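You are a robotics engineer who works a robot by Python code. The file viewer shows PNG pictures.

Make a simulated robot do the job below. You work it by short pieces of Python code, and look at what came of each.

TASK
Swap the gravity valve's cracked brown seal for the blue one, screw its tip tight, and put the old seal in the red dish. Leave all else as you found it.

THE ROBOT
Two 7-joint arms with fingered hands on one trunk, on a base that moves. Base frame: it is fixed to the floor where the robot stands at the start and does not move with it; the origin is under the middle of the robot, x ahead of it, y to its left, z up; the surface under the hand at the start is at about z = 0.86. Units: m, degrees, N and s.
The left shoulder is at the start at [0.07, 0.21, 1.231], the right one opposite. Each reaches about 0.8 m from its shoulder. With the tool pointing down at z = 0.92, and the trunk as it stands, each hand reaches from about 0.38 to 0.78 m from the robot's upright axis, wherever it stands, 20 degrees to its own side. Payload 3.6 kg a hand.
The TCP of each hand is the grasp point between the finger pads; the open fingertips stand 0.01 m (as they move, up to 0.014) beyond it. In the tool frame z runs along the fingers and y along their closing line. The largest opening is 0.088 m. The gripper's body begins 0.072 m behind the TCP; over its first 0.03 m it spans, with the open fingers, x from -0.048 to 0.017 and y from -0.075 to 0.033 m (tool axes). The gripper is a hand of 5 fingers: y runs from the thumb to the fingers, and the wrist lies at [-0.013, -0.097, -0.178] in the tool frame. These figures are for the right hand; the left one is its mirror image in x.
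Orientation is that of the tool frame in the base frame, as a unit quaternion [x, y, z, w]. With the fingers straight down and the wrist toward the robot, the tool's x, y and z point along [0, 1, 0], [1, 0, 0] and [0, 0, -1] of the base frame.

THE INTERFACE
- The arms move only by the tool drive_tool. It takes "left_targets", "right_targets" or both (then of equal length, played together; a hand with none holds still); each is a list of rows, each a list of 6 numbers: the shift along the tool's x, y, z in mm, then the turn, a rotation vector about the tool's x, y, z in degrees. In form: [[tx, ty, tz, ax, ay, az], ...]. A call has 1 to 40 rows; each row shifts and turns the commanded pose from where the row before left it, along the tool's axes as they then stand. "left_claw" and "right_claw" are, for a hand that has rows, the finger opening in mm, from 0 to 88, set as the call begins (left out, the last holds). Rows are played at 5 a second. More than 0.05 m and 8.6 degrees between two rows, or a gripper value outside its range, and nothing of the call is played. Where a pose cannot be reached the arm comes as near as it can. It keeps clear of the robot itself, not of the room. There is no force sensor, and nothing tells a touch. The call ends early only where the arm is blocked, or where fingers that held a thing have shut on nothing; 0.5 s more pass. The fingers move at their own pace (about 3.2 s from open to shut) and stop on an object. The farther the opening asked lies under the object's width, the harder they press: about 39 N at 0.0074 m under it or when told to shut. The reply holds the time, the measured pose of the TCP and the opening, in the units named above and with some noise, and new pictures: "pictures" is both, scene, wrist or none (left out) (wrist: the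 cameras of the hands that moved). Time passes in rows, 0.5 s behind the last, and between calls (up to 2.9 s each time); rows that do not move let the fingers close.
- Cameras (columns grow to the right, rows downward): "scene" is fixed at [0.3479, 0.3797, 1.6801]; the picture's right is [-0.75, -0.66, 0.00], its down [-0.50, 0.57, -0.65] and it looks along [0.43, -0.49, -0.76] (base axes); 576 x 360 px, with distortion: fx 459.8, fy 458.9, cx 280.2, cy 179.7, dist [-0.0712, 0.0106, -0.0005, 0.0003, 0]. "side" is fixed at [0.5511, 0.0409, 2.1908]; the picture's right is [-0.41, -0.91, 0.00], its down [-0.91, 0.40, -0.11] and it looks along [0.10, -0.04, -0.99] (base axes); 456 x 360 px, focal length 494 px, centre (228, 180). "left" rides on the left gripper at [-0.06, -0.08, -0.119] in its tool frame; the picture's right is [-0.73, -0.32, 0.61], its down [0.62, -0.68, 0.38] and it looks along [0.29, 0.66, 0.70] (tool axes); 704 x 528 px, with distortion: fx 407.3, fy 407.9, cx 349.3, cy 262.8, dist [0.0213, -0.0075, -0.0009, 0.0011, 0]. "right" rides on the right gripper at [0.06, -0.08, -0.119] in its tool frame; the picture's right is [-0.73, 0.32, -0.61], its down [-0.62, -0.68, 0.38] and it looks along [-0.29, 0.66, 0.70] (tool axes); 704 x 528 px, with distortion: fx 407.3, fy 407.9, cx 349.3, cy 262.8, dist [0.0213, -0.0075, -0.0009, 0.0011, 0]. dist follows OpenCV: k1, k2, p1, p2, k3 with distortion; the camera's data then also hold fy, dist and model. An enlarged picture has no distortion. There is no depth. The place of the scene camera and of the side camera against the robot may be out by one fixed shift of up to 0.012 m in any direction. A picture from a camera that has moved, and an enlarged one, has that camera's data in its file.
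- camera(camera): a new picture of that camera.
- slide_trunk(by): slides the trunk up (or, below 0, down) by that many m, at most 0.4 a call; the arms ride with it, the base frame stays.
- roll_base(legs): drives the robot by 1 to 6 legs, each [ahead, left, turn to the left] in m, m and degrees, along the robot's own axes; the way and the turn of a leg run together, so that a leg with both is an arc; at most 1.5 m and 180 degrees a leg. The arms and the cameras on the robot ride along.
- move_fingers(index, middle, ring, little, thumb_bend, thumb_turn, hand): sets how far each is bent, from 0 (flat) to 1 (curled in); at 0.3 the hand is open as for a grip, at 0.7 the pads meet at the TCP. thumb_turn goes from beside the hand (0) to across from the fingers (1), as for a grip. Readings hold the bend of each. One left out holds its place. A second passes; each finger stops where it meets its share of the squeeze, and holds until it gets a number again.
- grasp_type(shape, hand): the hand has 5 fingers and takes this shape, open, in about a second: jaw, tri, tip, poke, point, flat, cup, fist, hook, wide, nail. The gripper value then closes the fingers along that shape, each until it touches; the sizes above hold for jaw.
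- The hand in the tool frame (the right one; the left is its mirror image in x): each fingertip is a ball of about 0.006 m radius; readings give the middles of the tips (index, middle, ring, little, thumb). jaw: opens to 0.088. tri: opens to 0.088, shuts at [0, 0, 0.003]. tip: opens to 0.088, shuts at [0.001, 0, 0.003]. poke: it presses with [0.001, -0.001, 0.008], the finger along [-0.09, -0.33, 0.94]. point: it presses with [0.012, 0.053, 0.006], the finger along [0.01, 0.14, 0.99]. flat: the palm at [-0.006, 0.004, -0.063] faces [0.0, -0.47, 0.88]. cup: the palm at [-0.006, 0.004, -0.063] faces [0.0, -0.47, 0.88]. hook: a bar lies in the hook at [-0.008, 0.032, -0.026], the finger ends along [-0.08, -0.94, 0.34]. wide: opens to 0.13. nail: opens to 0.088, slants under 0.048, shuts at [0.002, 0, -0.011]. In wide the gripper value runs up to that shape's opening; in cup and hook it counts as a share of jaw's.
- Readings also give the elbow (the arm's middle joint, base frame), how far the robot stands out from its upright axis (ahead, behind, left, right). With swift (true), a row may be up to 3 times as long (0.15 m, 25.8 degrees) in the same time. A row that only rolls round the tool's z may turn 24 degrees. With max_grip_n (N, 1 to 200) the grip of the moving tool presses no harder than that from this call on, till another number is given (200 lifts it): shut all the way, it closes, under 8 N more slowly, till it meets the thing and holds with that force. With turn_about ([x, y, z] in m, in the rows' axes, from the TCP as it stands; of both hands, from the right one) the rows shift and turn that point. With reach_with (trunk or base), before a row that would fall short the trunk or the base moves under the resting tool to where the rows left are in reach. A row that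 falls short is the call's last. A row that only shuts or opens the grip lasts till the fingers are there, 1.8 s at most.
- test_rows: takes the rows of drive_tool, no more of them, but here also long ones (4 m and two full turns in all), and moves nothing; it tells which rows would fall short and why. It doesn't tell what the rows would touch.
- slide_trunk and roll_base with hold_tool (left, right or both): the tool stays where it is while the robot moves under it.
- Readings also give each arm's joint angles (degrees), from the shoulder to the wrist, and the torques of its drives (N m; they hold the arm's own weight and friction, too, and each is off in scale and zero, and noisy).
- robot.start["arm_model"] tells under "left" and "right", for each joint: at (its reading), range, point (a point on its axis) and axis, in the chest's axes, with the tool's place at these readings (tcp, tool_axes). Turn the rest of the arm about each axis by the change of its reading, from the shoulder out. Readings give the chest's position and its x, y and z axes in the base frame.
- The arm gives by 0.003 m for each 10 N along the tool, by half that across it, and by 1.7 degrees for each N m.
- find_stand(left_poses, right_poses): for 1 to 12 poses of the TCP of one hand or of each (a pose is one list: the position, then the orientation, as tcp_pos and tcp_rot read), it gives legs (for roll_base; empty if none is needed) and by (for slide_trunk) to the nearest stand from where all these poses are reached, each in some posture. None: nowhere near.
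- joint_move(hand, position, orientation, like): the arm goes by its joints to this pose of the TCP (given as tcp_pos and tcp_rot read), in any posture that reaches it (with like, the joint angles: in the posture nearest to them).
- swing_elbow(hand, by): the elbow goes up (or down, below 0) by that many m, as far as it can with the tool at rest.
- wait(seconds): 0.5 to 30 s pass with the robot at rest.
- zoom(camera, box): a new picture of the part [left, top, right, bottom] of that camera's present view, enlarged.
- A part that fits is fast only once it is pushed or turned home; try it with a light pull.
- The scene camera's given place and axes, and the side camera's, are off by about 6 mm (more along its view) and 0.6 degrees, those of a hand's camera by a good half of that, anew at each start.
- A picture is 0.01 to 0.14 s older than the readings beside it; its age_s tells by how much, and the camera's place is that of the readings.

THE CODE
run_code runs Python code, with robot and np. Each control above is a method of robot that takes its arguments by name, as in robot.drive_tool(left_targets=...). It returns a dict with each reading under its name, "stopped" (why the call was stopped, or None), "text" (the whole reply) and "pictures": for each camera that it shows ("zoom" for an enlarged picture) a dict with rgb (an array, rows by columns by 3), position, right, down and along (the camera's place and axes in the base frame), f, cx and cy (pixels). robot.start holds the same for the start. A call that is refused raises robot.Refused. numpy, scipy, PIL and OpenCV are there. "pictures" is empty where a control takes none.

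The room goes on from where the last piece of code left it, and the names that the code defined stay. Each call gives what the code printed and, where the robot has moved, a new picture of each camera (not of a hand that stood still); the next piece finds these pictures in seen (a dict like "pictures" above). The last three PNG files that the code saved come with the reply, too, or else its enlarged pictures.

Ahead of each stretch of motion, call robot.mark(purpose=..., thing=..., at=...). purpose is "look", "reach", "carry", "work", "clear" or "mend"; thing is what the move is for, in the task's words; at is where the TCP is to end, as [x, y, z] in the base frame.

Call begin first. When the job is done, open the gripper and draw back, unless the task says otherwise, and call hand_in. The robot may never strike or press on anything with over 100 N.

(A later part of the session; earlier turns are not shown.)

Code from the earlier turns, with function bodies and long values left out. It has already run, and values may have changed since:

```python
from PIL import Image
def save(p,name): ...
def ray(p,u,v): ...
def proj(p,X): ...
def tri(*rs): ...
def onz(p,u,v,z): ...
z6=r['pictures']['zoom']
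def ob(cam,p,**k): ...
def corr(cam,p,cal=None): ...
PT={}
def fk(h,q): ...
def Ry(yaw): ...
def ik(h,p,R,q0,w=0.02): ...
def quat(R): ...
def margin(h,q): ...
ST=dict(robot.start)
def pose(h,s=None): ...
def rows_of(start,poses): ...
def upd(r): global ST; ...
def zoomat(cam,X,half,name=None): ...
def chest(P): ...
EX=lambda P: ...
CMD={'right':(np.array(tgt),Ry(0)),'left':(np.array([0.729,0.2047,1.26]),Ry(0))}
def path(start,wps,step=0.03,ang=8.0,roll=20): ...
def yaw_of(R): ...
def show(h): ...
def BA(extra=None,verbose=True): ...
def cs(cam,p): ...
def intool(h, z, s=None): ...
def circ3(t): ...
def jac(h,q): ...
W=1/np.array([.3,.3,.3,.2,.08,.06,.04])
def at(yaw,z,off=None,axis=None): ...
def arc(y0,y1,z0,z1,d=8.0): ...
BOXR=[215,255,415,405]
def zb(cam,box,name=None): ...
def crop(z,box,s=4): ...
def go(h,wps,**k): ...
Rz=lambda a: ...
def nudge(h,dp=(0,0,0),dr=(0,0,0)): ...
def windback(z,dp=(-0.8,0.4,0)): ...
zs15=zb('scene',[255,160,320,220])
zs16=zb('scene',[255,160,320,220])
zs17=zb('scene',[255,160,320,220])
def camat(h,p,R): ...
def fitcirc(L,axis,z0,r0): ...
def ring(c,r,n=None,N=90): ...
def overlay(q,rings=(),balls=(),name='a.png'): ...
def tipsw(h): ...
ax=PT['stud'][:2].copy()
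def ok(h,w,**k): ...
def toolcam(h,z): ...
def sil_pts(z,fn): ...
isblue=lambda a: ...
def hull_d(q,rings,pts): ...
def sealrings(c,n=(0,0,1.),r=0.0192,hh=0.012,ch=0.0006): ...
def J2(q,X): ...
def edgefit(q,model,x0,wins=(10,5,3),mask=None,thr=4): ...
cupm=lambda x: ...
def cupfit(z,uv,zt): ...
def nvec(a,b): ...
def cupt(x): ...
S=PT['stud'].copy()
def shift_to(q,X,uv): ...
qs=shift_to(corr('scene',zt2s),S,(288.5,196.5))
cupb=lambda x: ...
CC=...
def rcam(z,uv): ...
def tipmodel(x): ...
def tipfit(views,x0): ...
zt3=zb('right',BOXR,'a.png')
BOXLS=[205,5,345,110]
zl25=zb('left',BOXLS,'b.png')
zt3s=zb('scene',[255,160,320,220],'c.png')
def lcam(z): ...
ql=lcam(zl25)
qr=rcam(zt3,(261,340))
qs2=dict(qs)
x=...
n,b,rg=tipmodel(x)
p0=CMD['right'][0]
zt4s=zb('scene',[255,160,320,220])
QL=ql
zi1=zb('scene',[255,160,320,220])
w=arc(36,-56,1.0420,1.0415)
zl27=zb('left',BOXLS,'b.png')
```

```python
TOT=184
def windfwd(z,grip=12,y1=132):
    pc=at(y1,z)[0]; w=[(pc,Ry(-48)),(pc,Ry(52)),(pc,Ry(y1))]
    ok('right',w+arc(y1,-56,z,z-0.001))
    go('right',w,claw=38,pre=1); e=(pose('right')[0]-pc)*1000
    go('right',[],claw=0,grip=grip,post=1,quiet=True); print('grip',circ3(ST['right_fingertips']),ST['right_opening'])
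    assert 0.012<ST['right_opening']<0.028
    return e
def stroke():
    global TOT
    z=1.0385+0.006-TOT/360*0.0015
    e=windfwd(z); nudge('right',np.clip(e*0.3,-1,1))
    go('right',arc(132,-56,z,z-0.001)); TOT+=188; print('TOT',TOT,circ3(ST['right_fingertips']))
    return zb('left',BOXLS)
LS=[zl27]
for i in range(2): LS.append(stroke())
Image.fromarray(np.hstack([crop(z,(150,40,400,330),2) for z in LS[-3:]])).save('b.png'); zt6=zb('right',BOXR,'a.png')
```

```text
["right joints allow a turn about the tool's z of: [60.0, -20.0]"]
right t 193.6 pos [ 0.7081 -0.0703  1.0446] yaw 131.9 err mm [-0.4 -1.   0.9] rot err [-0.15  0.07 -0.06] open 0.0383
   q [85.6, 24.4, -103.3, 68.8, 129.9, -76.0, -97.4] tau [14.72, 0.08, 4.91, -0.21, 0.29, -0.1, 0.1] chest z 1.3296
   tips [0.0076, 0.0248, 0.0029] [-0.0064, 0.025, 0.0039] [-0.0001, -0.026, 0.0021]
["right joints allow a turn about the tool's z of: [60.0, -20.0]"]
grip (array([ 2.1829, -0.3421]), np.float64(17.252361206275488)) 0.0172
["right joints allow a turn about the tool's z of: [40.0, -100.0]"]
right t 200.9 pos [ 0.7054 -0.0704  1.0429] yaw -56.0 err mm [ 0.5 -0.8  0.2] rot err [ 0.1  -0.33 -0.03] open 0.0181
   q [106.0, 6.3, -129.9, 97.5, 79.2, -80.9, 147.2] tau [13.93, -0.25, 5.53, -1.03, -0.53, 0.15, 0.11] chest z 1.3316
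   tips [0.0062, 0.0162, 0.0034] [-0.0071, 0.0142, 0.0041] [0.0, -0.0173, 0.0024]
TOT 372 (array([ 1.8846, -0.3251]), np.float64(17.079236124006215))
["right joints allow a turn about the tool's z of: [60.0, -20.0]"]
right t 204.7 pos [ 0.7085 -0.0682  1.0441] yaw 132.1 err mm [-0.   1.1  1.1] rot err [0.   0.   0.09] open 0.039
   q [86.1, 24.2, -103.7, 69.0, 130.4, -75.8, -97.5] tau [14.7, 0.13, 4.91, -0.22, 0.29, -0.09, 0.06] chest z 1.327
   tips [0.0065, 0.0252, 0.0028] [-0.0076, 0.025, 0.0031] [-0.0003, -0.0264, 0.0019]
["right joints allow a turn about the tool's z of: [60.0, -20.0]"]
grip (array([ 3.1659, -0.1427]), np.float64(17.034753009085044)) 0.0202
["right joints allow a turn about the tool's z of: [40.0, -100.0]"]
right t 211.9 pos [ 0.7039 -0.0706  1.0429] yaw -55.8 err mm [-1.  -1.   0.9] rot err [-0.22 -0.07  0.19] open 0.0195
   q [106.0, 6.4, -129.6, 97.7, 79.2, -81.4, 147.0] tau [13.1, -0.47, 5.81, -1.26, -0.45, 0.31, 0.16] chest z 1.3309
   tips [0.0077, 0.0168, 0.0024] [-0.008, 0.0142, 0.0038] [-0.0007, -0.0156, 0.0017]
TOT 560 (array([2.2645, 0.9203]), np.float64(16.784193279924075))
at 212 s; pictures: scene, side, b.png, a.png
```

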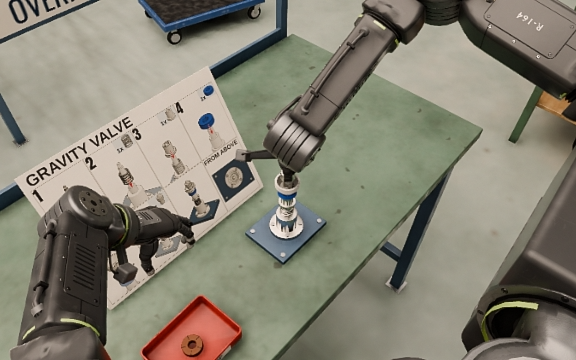

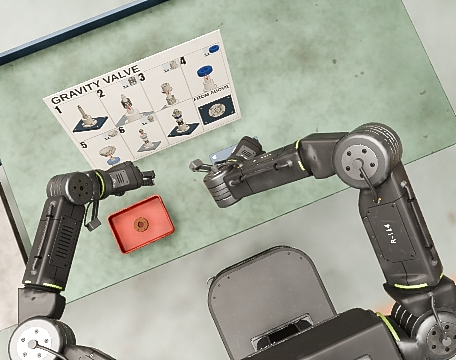

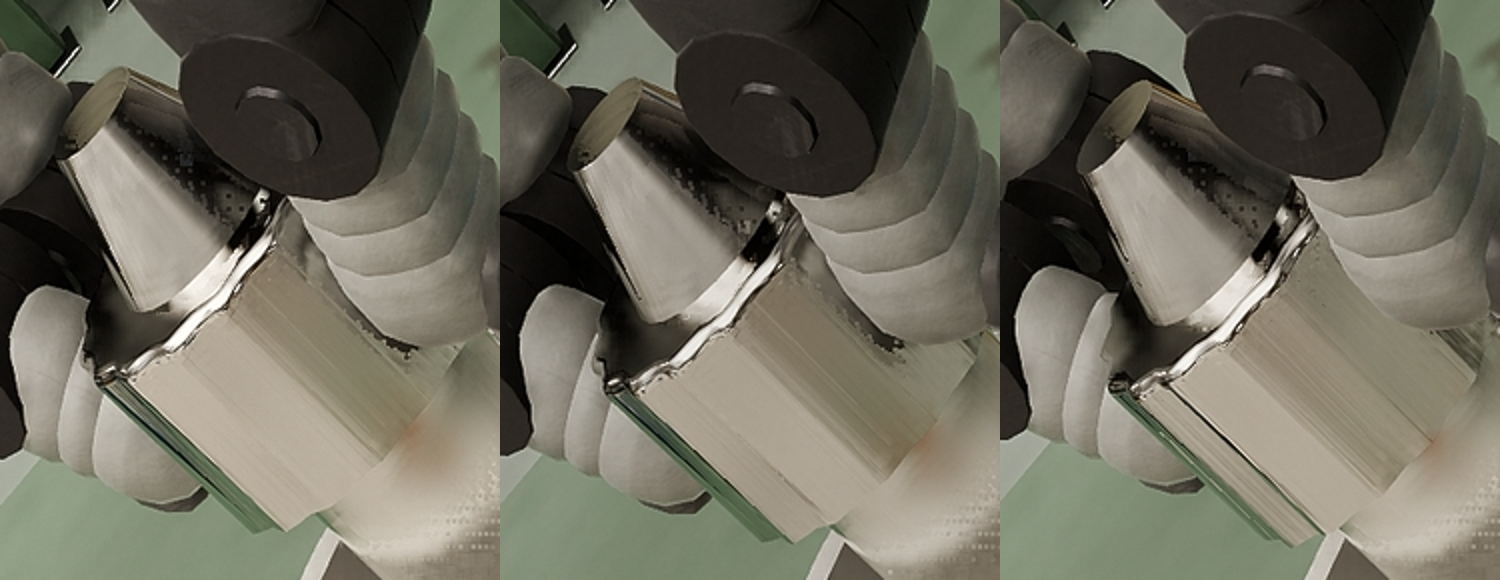

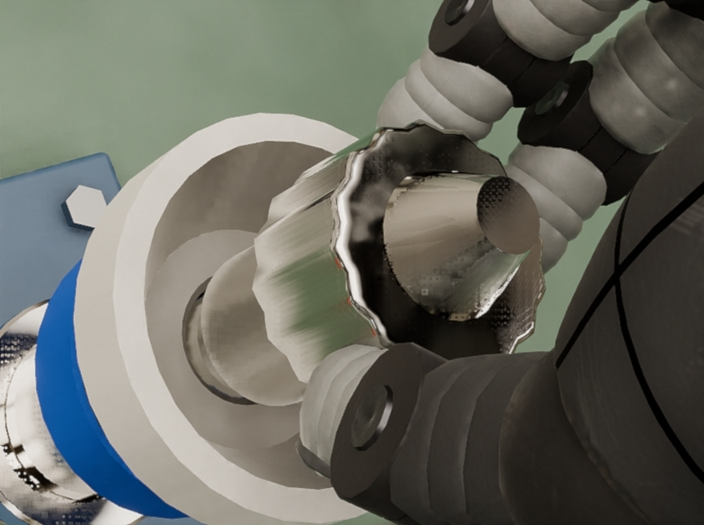

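```python
nudge('right',(-0.3,-0.6,0.9))
for i in range(4): LS.append(stroke())
Image.fromarray(np.hstack([crop(z,(170,60,370,330),2) for z in LS[-4:]])).save('b.png'); zt7=zb('right',BOXR,'a.png')
```

```text
["right joints allow a turn about the tool's z of: [60.0, -20.0]"]
right t 215.7 pos [ 0.7082 -0.0687  1.0429] yaw 132.1 err mm [-0.3  0.6  0.7] rot err [0.13 0.3  0.09] open 0.0388
   q [85.5, 23.9, -103.8, 68.3, 130.5, -75.8, -97.8] tau [14.9, 0.24, 4.93, 0.04, 0.29, -0.06, 0.04] chest z 1.3323
   tips [0.0067, 0.0253, 0.0028] [-0.0078, 0.0244, 0.0028] [-0.0001, -0.0265, 0.001]
["right joints allow a turn about the tool's z of: [60.0, -20.0]"]
grip (array([ 2.3287, -0.5142]), np.float64(17.271875105252388)) 0.0188
["right joints allow a turn about the tool's z of: [40.0, -100.0]"]
right t 223.0 pos [ 0.7035 -0.0716  1.0427] yaw -55.8 err mm [-1.4 -2.   1.5] rot err [ 0.14 -0.08  0.19] open 0.0179
   q [105.8, 6.8, -129.4, 97.9, 78.8, -81.3, 147.2] tau [12.71, -0.64, 5.85, -1.21, -0.31, 0.35, 0.15] chest z 1.3295
   tips [0.0077, 0.0172, 0.004] [-0.0074, 0.0139, 0.0029] [0.0015, -0.015, 0.0018]
TOT 748 (array([3.2512, 1.3597]), np.float64(16.453168040928702))
["right joints allow a turn about the tool's z of: [60.0, -20.0]"]
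right t 226.9 pos [ 0.7075 -0.0686  1.0428] yaw 132.3 err mm [-1.   0.7  1.4] rot err [-0.04  0.11  0.31] open 0.0382
   q [85.3, 24.0, -103.0, 68.6, 129.5, -76.0, -97.4] tau [14.78, -0.09, 5.05, 0.24, 0.31, 0.03, 0.09] chest z 1.3298
   tips [0.0074, 0.0246, 0.0026] [-0.0076, 0.0249, 0.003] [0.0002, -0.0263, 0.0028]
["right joints allow a turn about the tool's z of: [60.0, -20.0]"]
grip (array([ 2.6233, -1.7849]), np.float64(17.1027251214946)) 0.0179
["right joints allow a turn about the tool's z of: [40.0, -100.0]"]
right t 234.2 pos [ 0.7051 -0.0713  1.0413] yaw -55.9 err mm [ 0.2 -1.7  0.9] rot err [-0.25  0.04  0.08] open 0.0182
   q [105.8, 6.5, -129.6, 97.7, 79.0, -81.4, 146.9] tau [13.02, -1.06, 6.5, -1.23, -0.43, 0.66, 0.2] chest z 1.3297
   tips [0.0093, 0.0154, 0.0023] [-0.0082, 0.0135, 0.0029] [-0.0002, -0.0169, 0.0022]
TOT 936 (array([ 2.1228, -0.0361]), np.float64(17.02310327354353))
["right joints allow a turn about the tool's z of: [60.0, -20.0]"]
right t 237.9 pos [ 0.7057 -0.0668  1.0424] yaw 132.6 err mm [-2.8  2.5  1.8] rot err [0.07 0.15 0.56] open 0.0393
   q [85.5, 24.2, -103.1, 69.0, 129.8, -76.1, -97.5] tau [14.74, 0.15, 4.86, -0.16, 0.3, -0.09, 0.02] chest z 1.3283
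   tips [0.0075, 0.0251, 0.0024] [-0.0067, 0.0246, 0.0027] [0.0008, -0.0255, 0.0021]
["right joints allow a turn about the tool's z of: [60.0, -20.0]"]
grip (array([ 2.7861, -1.342 ]), np.float64(17.94529830640872)) 0.0205
["right joints allow a turn about the tool's z of: [40.0, -100.0]"]
right t 245.4 pos [ 0.7063 -0.0704  1.041 ] yaw -55.6 err mm [ 1.4 -0.8  1.4] rot err [ 0.18 -0.19  0.44] open 0.0198
   q [105.7, 6.8, -129.3, 97.7, 78.5, -81.4, 146.9] tau [12.68, -1.15, 6.33, -0.9, -0.23, 0.52, 0.14] chest z 1.3305
   tips [0.0077, 0.0155, 0.0032] [-0.0069, 0.014, 0.003] [-0.0004, -0.0165, 0.0019]
TOT 1124 (array([ 1.9218, -0.0626]), np.float64(16.600614373501127))
["right joints allow a turn about the tool's z of: [60.0, -20.0]"]
right t 249.5 pos [ 0.7081 -0.0698  1.0428] yaw 132.5 err mm [-0.4 -0.5  3. ] rot err [-0.04  0.11  0.45] open 0.039
   q [85.5, 23.6, -104.1, 68.1, 130.4, -75.8, -98.3] tau [14.74, -0.01, 4.89, -0.18, 0.28, -0.02, 0.12] chest z 1.3329
   tips [0.0071, 0.0247, 0.0027] [-0.0064, 0.0255, 0.0036] [-0.0013, -0.0245, 0.0019]
["right joints allow a turn about the tool's z of: [60.0, -20.0]"]
grip (array([ 1.8043, -1.1918]), np.float64(16.75387043790849)) 0.0214
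["right joints allow a turn about the tool's z of: [40.0, -100.0]"]
right t 256.9 pos [ 0.7041 -0.0708  1.0407] yaw -55.3 err mm [-0.8 -1.2  1.9] rot err [-0.34 -0.46  0.66] open 0.0193
   q [106.1, 6.0, -130.4, 97.6, 79.0, -80.6, 147.1] tau [12.71, -1.46, 6.2, -0.95, -0.31, 1.17, 0.15] chest z 1.3308
   tips [0.0064, 0.0165, 0.0046] [-0.0082, 0.0138, 0.0035] [0.0007, -0.0169, 0.0023]
TOT 1312 (array([1.8862, 0.0839]), np.float64(17.025316237077455))
at 257 s; pictures: scene, side, b.png, a.png
```

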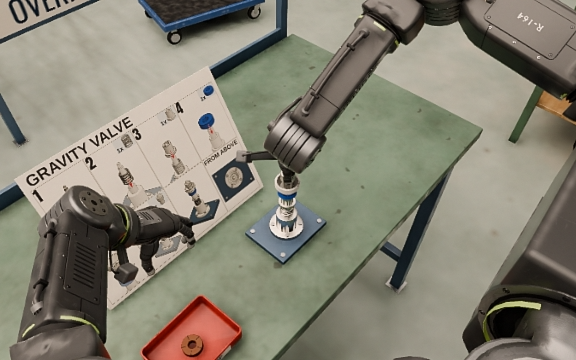

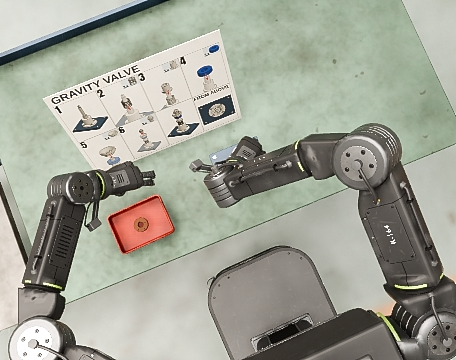

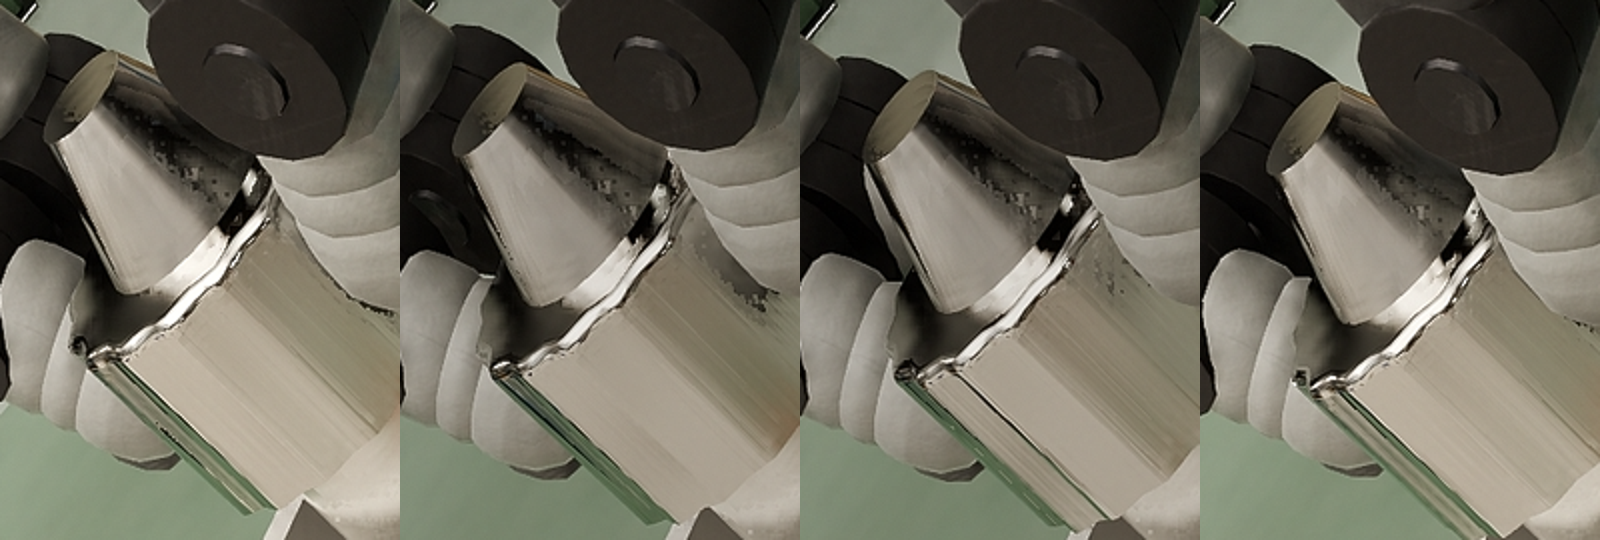

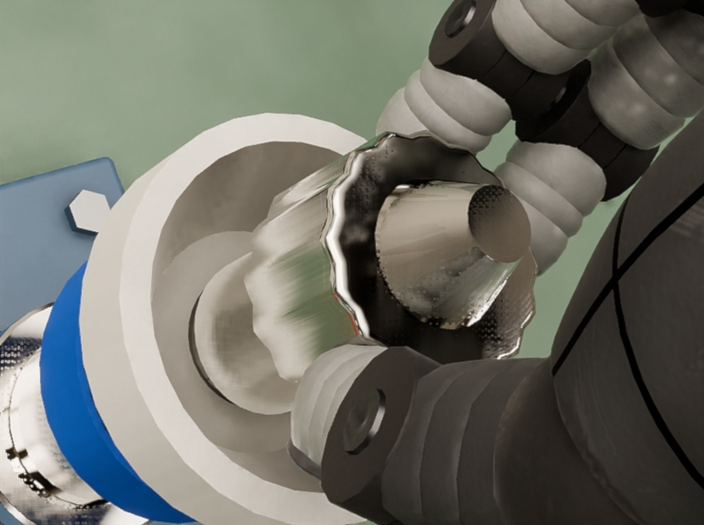

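```python
nudge('right',(0,-0.6,1.3),(0,0,0.4))
e=windfwd(1.0388,grip=18); nudge('right',np.clip(e*0.3,-1,1))
r=go('right',arc(132,28,1.0388,1.0383)); print(circ3(ST['right_fingertips']))
zi2=zb('scene',[255,160,320,220]); zt8=zb('right',BOXR,'a.png'); zl28=zb('left',BOXLS,'b.png')
Image.fromarray(np.hstack([crop(z,(230,20,350,190),4) for z in (z6,zi2)])).save('c.png')
```

```text
["right joints allow a turn about the tool's z of: [60.0, -20.0]"]
right t 260.8 pos [ 0.7079 -0.0662  1.039 ] yaw 132.1 err mm [-0.6  3.1  0.2] rot err [0.07 0.15 0.09] open 0.0377
   q [84.4, 23.8, -102.6, 68.1, 129.0, -75.9, -97.5] tau [14.67, 0.14, 4.9, -0.03, 0.29, -0.09, 0.11] chest z 1.3321
   tips [0.0076, 0.024, 0.0034] [-0.0072, 0.0248, 0.0036] [0.0004, -0.0265, 0.0029]
["right joints allow a turn about the tool's z of: [60.0, -20.0]"]
grip (array([ 3.4815, -1.658 ]), np.float64(16.868493081857853)) 0.0166
["right joints allow a turn about the tool's z of: [130.0, -20.0]"]
right t 266.3 pos [ 0.7091 -0.0742  1.0386] yaw 27.8 err mm [ 2.5 -2.8  0.3] rot err [-0.06 -0.1  -0.16] open 0.0171
   q [92.9, 38.8, -114.4, 113.0, 45.6, -47.7, 67.8] tau [9.39, -3.43, 4.72, 4.9, 1.1, 1.43, 0.27] chest z 1.329
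   tips [0.0079, 0.0167, 0.0029] [-0.0081, 0.0129, 0.003] [0.0004, -0.0164, 0.0018]
(array([3.3355, 0.3345]), np.float64(16.990067455258895))
at 266 s; pictures: scene, right, side, a.png, b.png, c.png
```

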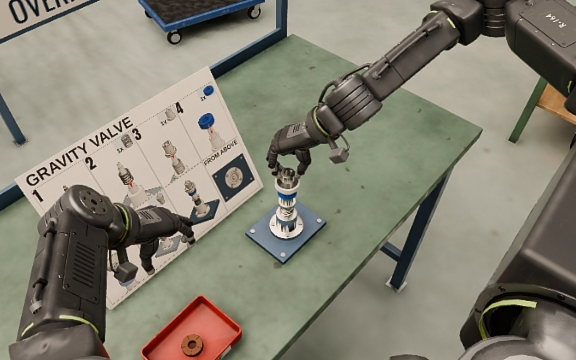

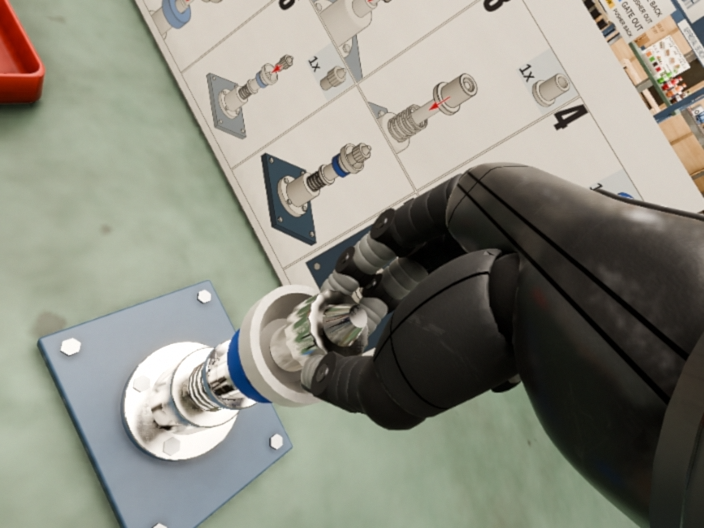

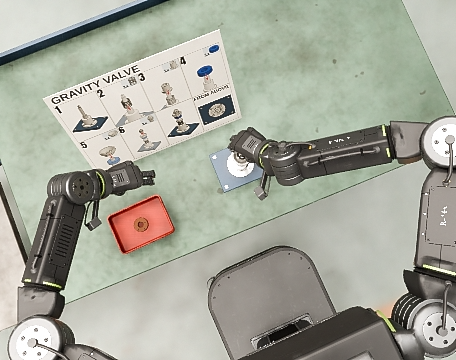

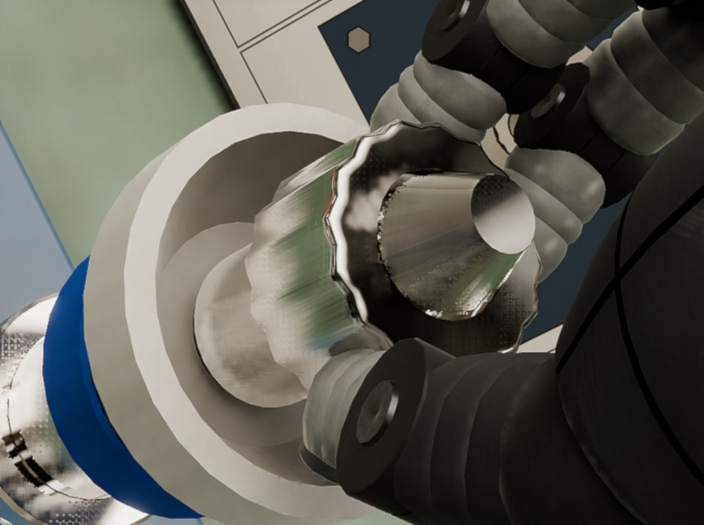

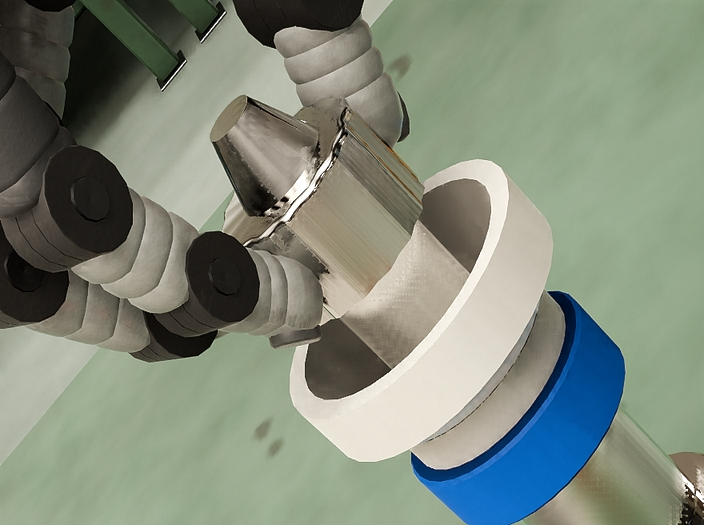

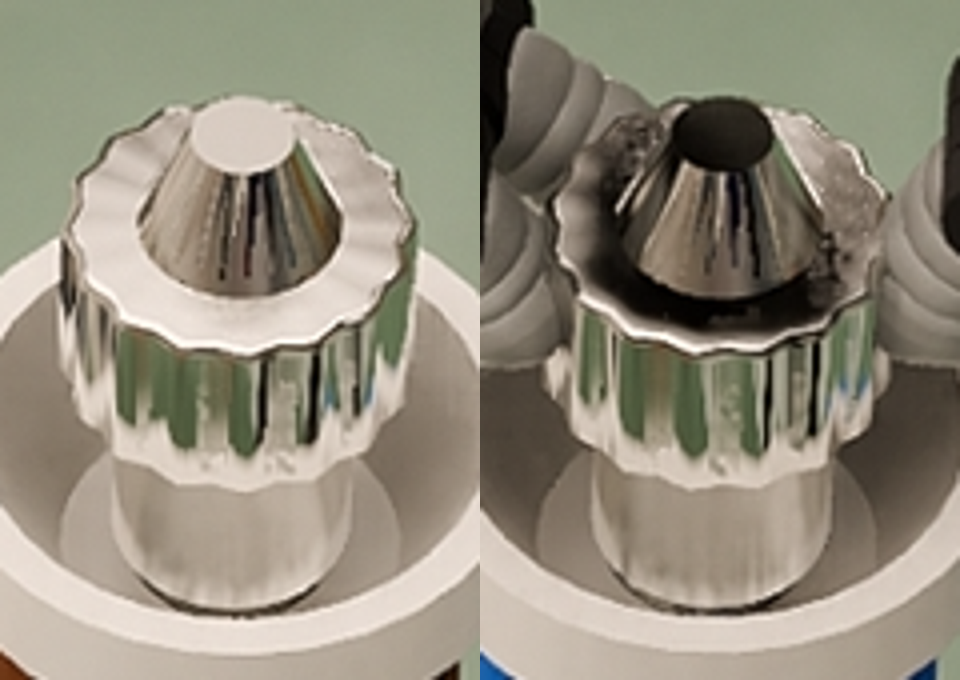

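```python
J=jac('right',ST['right_joint angles']); dt=np.array(ST['right_joint torques'])-[12,0.5,5.5,0,-0.4,0.1,0.05]
F=np.linalg.lstsq(J[[0,1,2,5]].T*W[:,None],dt*W,rcond=None)[0]; print('force by hand, Mz',F)
GO=np.array([0.003,0.0005,0])
want=CMD['right'][0]-np.clip([F[0]*0.00017,F[1]*0.00017,0],-0.003,0.003)
dlt=at(28,1.0383)[0]-want; CMD['right']=(CMD['right'][0]+dlt,CMD['right'][1])
def ang(): 
    c,_=circ3(ST['right_fingertips']); t=np.array(ST['right_fingertips'])[[0,1,4],:2]*1000-c; return np.degrees(np.arctan2(t[:,1],t[:,0])).round()
print(ang())
r=go('right',arc(28,-4,1.0383,1.0383)); print(circ3(ST['right_fingertips']),ang())
zi3=zb('scene',[255,160,320,220]); zt9=zb('right',BOXR,'a.png'); zl29=zb('left',BOXLS,'b.png')
Image.fromarray(np.hstack([crop(z,(230,20,350,190),4) for z in (z6,zi2,zi3)])).save('c.png')
```

```text
force by hand, Mz [-10.0058   5.2959  -0.1743  -0.0123]
[  74.  132. -100.]
["right joints allow a turn about the tool's z of: [100.0, -60.0]"]
right t 267.6 pos [ 0.7071 -0.0724  1.0397] yaw -3.8 err mm [1.1 0.1 1.4] rot err [-0.09 -0.24  0.19] open 0.0158
   q [90.5, 31.3, -111.5, 113.6, 42.1, -73.2, 100.2] tau [11.37, -2.03, 5.71, 2.44, 0.36, 0.64, 0.3] chest z 1.3277
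   tips [0.0085, 0.0152, 0.0026] [-0.0081, 0.0129, 0.003] [-0.0029, -0.0157, 0.0021]
(array([ 2.148 , -0.0095]), np.float64(16.482580805651892)) [  67.  128. -108.]
at 268 s; pictures: scene, right, side, a.png, b.png, c.png
```

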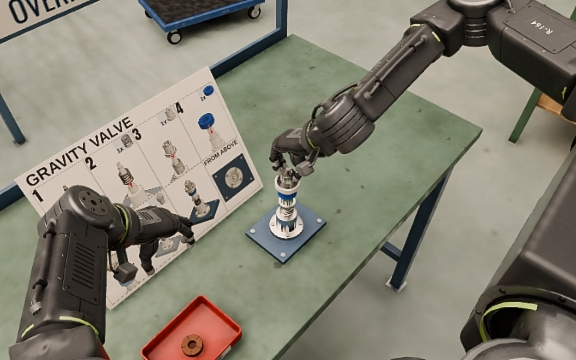

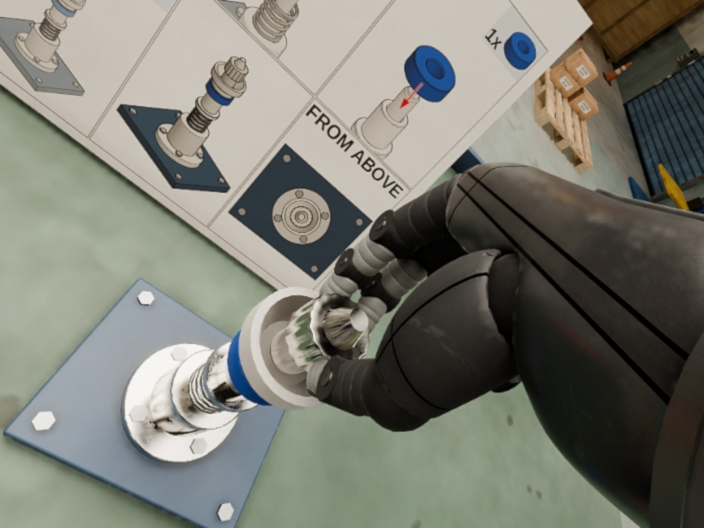

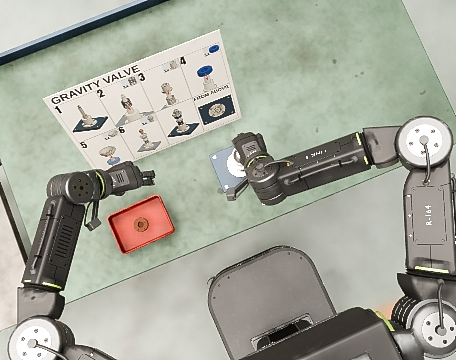

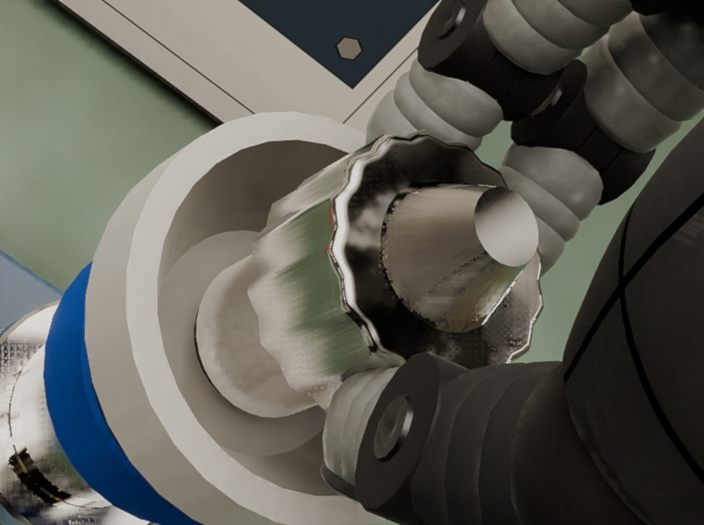

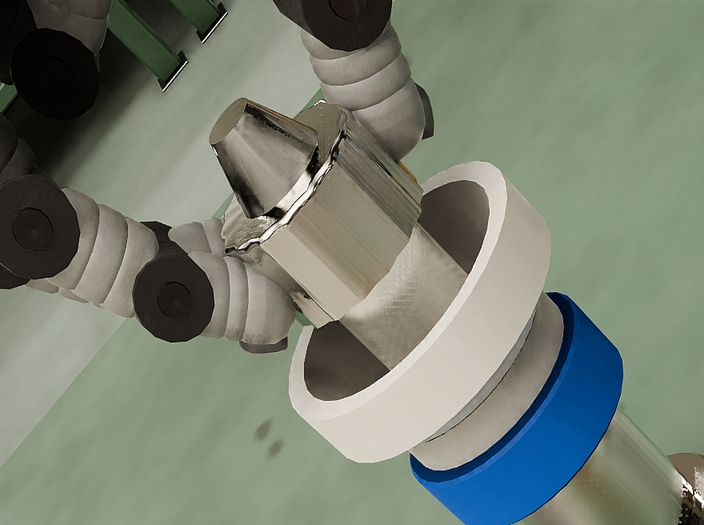

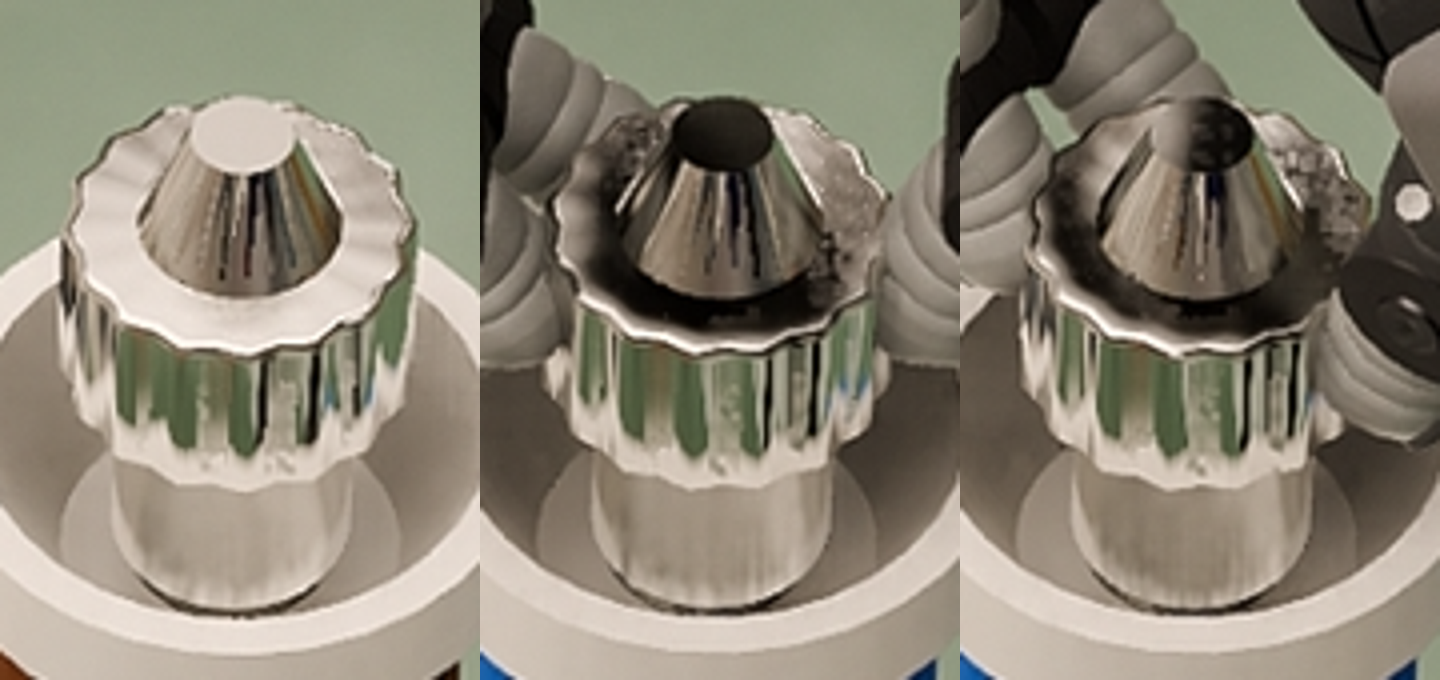

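```python
GO=np.array([0.0025,0.0005,0])
r=go('right',arc(-4,-20,1.0383,1.0383,d=5.4),claw=0,grip=30,pre=1); print(circ3(ST['right_fingertips']),ang())
zi4=zb('scene',[255,160,320,220]); zt10=zb('right',BOXR,'a.png'); zl30=zb('left',BOXLS)
Image.fromarray(np.hstack([crop(z,(230,20,350,190),4) for z in (zi2,zi3,zi4)])).save('c.png')
Image.fromarray(np.hstack([crop(z,(200,80,440,350),2) for z in (zl28,zl29,zl30)])).save('b.png')
```

```text
["right joints allow a turn about the tool's z of: [80.0, -70.0]"]
right t 269.0 pos [ 0.707  -0.0728  1.0387] yaw -19.5 err mm [ 1.6 -1.   0.4] rot err [-0.15 -0.38  0.46] open 0.0138
   q [97.1, 23.2, -119.3, 110.7, 49.9, -77.8, 118.9] tau [11.5, -2.41, 6.08, 2.11, 0.47, 0.82, 0.33] chest z 1.3303
   tips [0.0085, 0.0152, 0.0026] [-0.0081, 0.0129, 0.003] [-0.0038, -0.0162, 0.0008]
(array([ 2.2083, -0.4445]), np.float64(16.862255755298428)) [  68.  128. -111.]
at 269 s; pictures: scene, right, side, a.png, c.png, b.png
```

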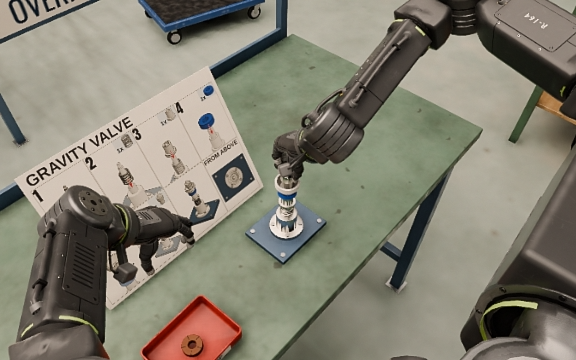

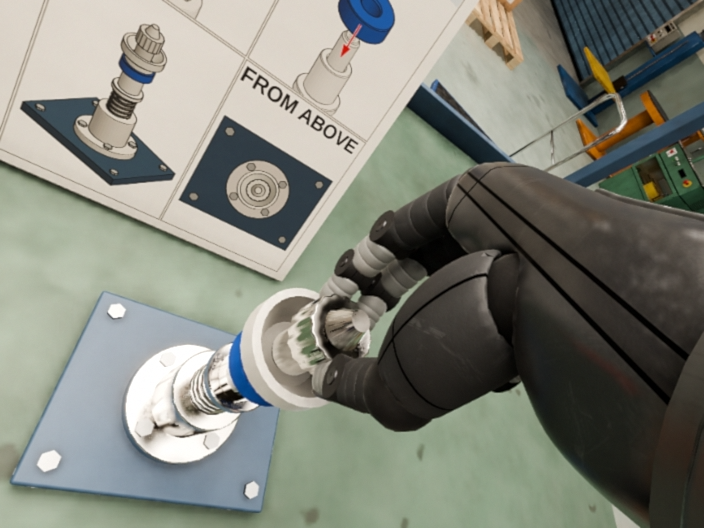

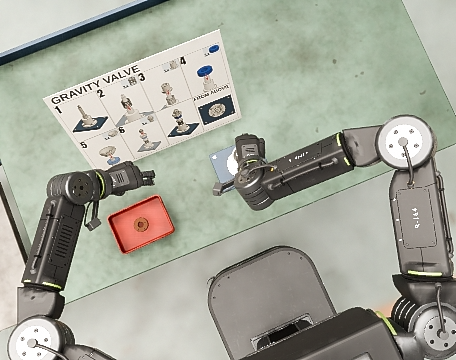

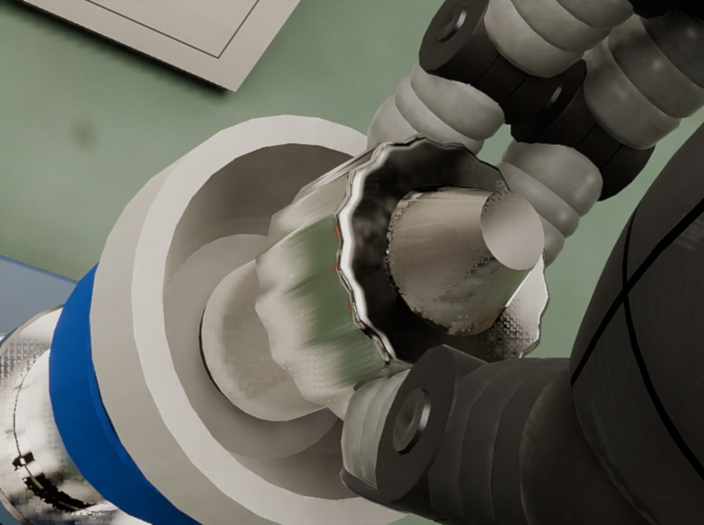

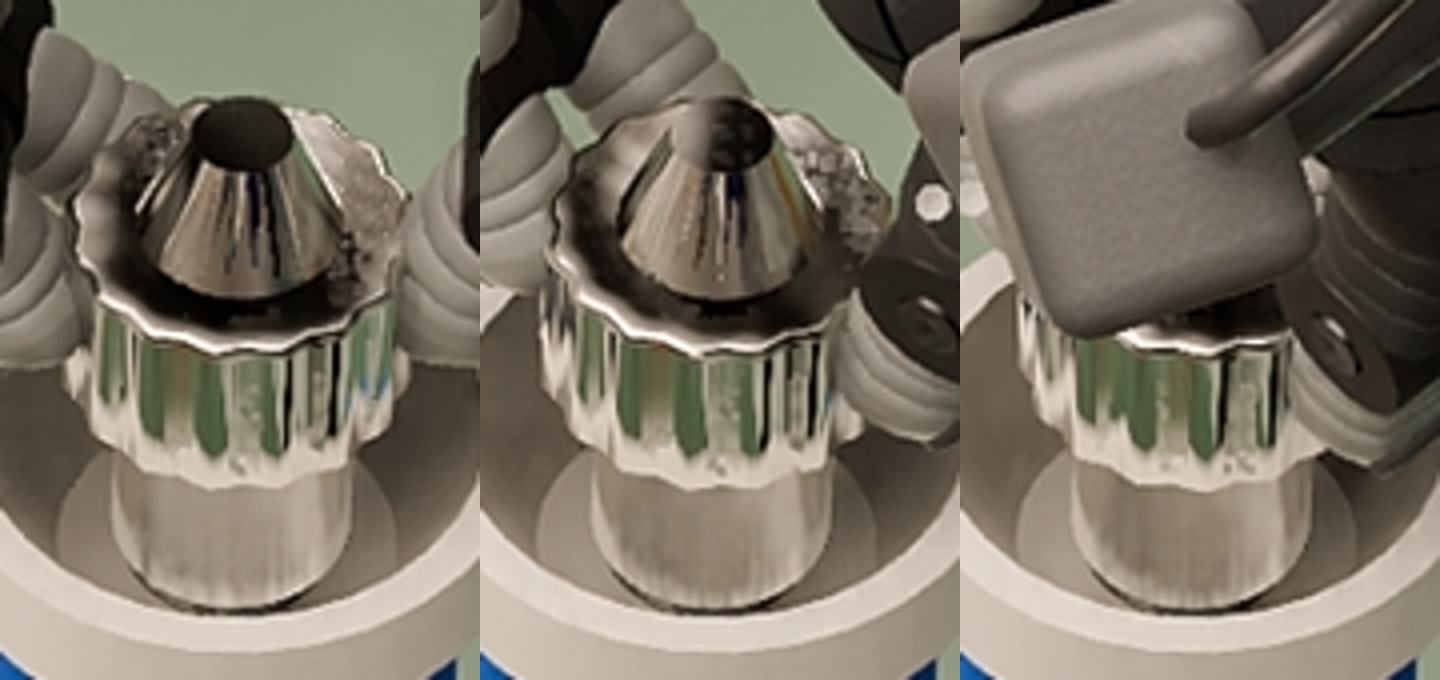

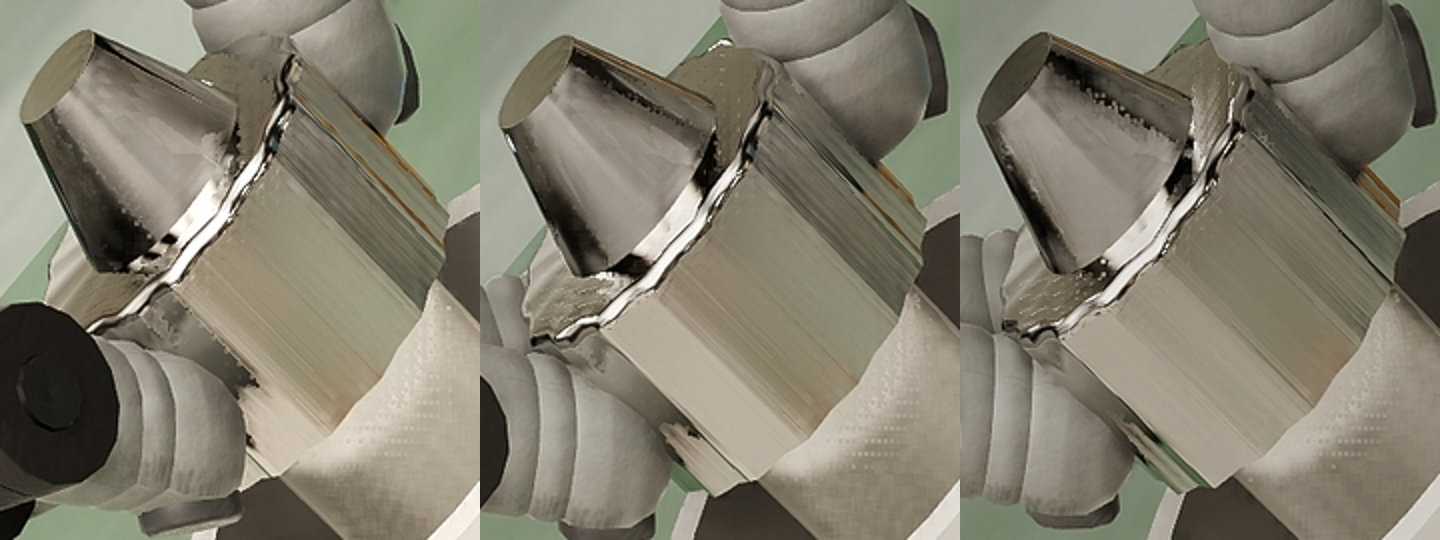

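```python
r=go('right',arc(-20,-36,1.0383,1.0383,d=5.4)); print(circ3(ST['right_fingertips']),ang())
zi5=zb('scene',[255,160,320,220]); zt11=zb('right',BOXR,'a.png'); zl31=zb('left',BOXLS)
Image.fromarray(np.hstack([crop(z,(230,20,350,190),4) for z in (z6,zi4,zi5)])).save('c.png')
Image.fromarray(np.hstack([crop(z,(200,80,440,350),2) for z in (zl29,zl30,zl31)])).save('b.png')
```

```text
["right joints allow a turn about the tool's z of: [60.0, -80.0]"]
right t 270.0 pos [ 0.7048 -0.0744  1.0382] yaw -35.3 err mm [-0.1 -3.1 -0.1] rot err [-0.31 -0.16  0.67] open 0.013
   q [102.9, 14.3, -126.3, 105.8, 62.5, -78.9, 134.4] tau [12.72, -2.83, 8.0, 0.25, -0.34, 1.52, 0.44] chest z 1.3311
   tips [0.0085, 0.0152, 0.0026] [-0.009, 0.0102, 0.0028] [-0.0052, -0.0141, 0.0017]
(array([ 3.4637, -0.2981]), np.float64(16.295822269212124)) [  72.  140. -122.]
at 270 s; pictures: scene, right, side, a.png, c.png, b.png
```

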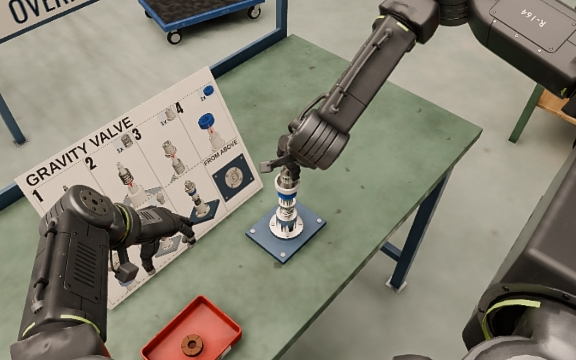

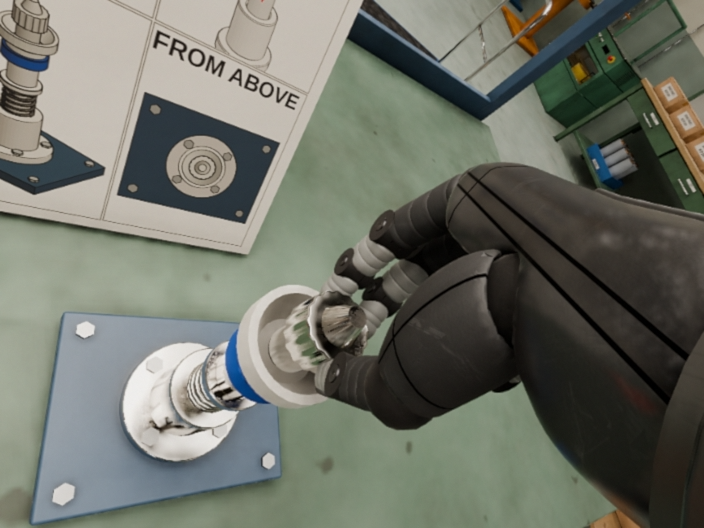

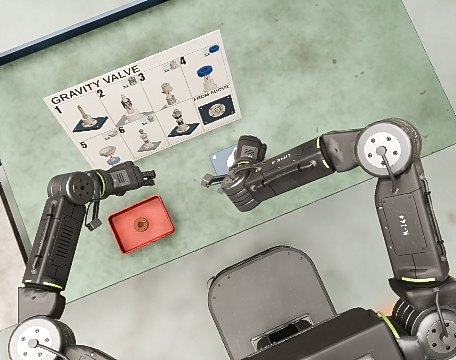

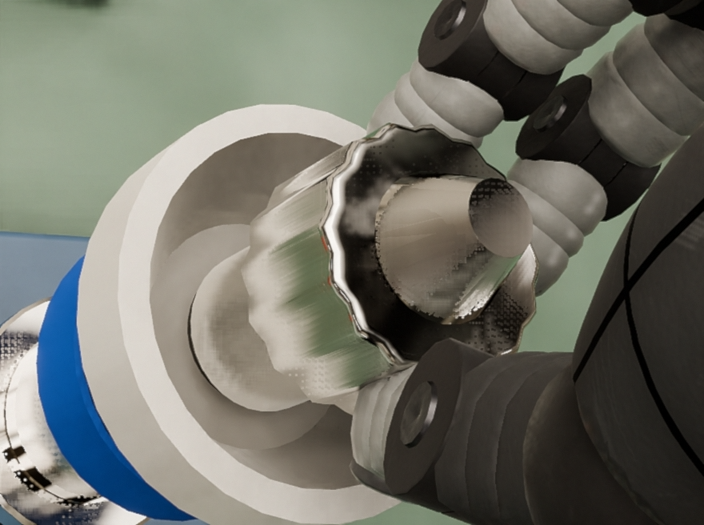

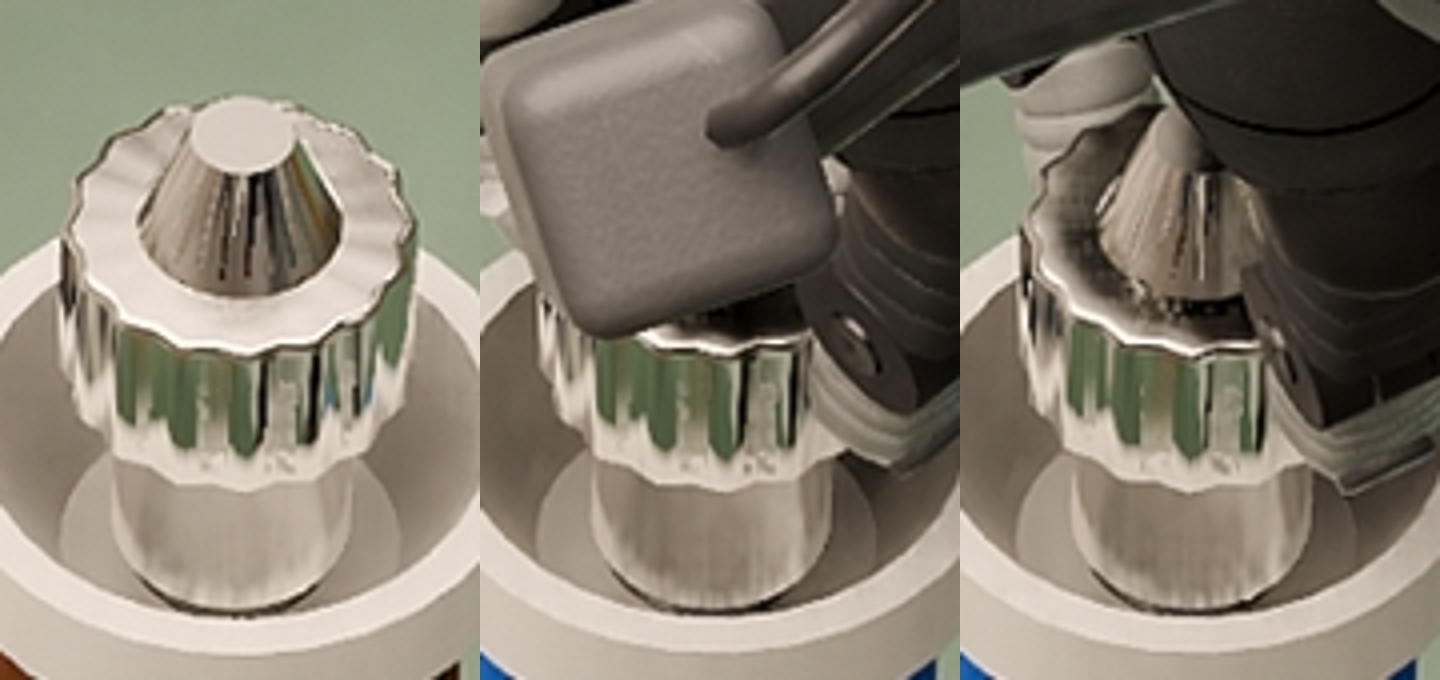

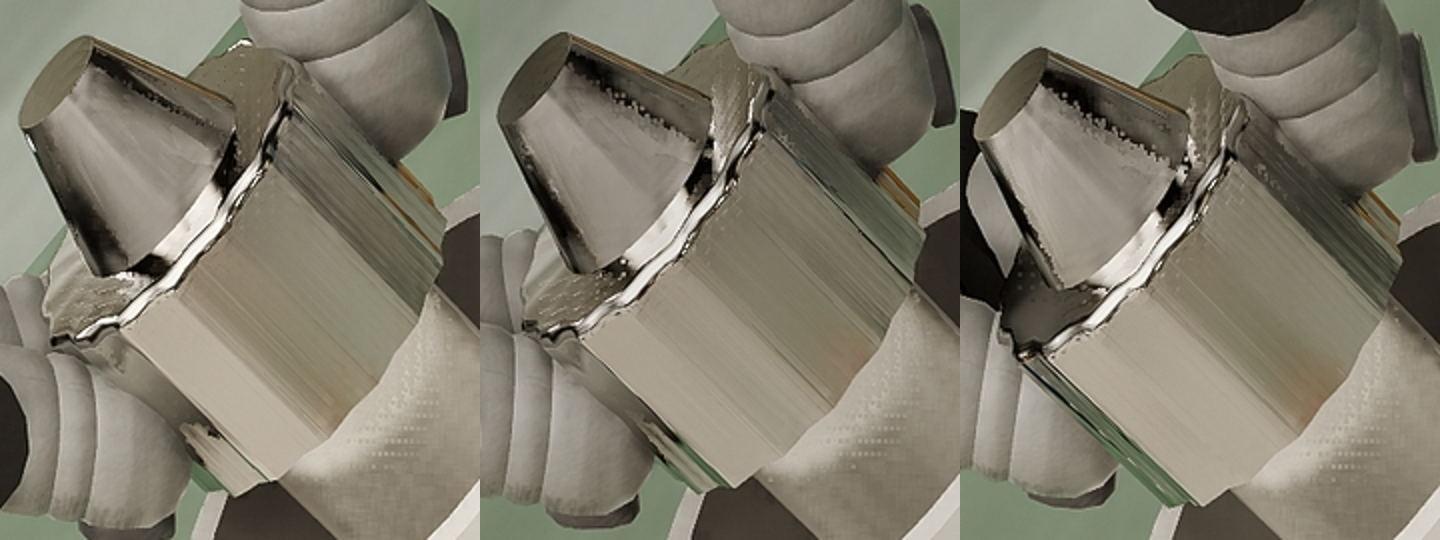

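```python
def force():
    J=jac('right',ST['right_joint angles']); dt=np.array(ST['right_joint torques'])-[13.2,0.8,4.2,-1.3,-0.35,-0.3,0.06]
    return np.linalg.lstsq(J[[0,1,2,5]].T*W[:,None],dt*W,rcond=None)[0]
print(force())
r=go('right',arc(-36,-52,1.0383,1.0383,d=5.4),claw=0,grip=38); print(circ3(ST['right_fingertips']),ang(),force())
zi6=zb('scene',[255,160,320,220]); zt12=zb('right',BOXR,'a.png'); zl32=zb('left',BOXLS)
Image.fromarray(np.hstack([crop(z,(230,20,350,190),4) for z in (z6,zi5,zi6)])).save('c.png')
Image.fromarray(np.hstack([crop(z,(200,80,440,350),2) for z in (zl30,zl31,zl32)])).save('b.png')
```

```text
[-2.0635 10.2166  0.6488 -0.2875]
["right joints allow a turn about the tool's z of: [50.0, -100.0]"]
right t 271.2 pos [ 0.6999 -0.0753  1.0388] yaw -52.3 err mm [-4.6 -4.6  0.5] rot err [-0.36 -0.   -0.33] open 0.0065
   q [106.6, 6.3, -131.3, 99.2, 77.6, -79.1, 145.6] tau [16.77, -2.03, 9.52, -4.71, -2.7, 1.8, 0.4] chest z 1.33
   tips [0.0091, 0.0167, 0.0035] [-0.0083, -0.0004, -0.0028] [-0.0057, -0.0077, 0.0]
(array([7.3625, 1.0654]), np.float64(15.73085883917234)) [  84. -175. -146.] [10.4439 12.0185  1.9005  0.1229]
at 271 s; pictures: scene, right, side, a.png, c.png, b.png
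```

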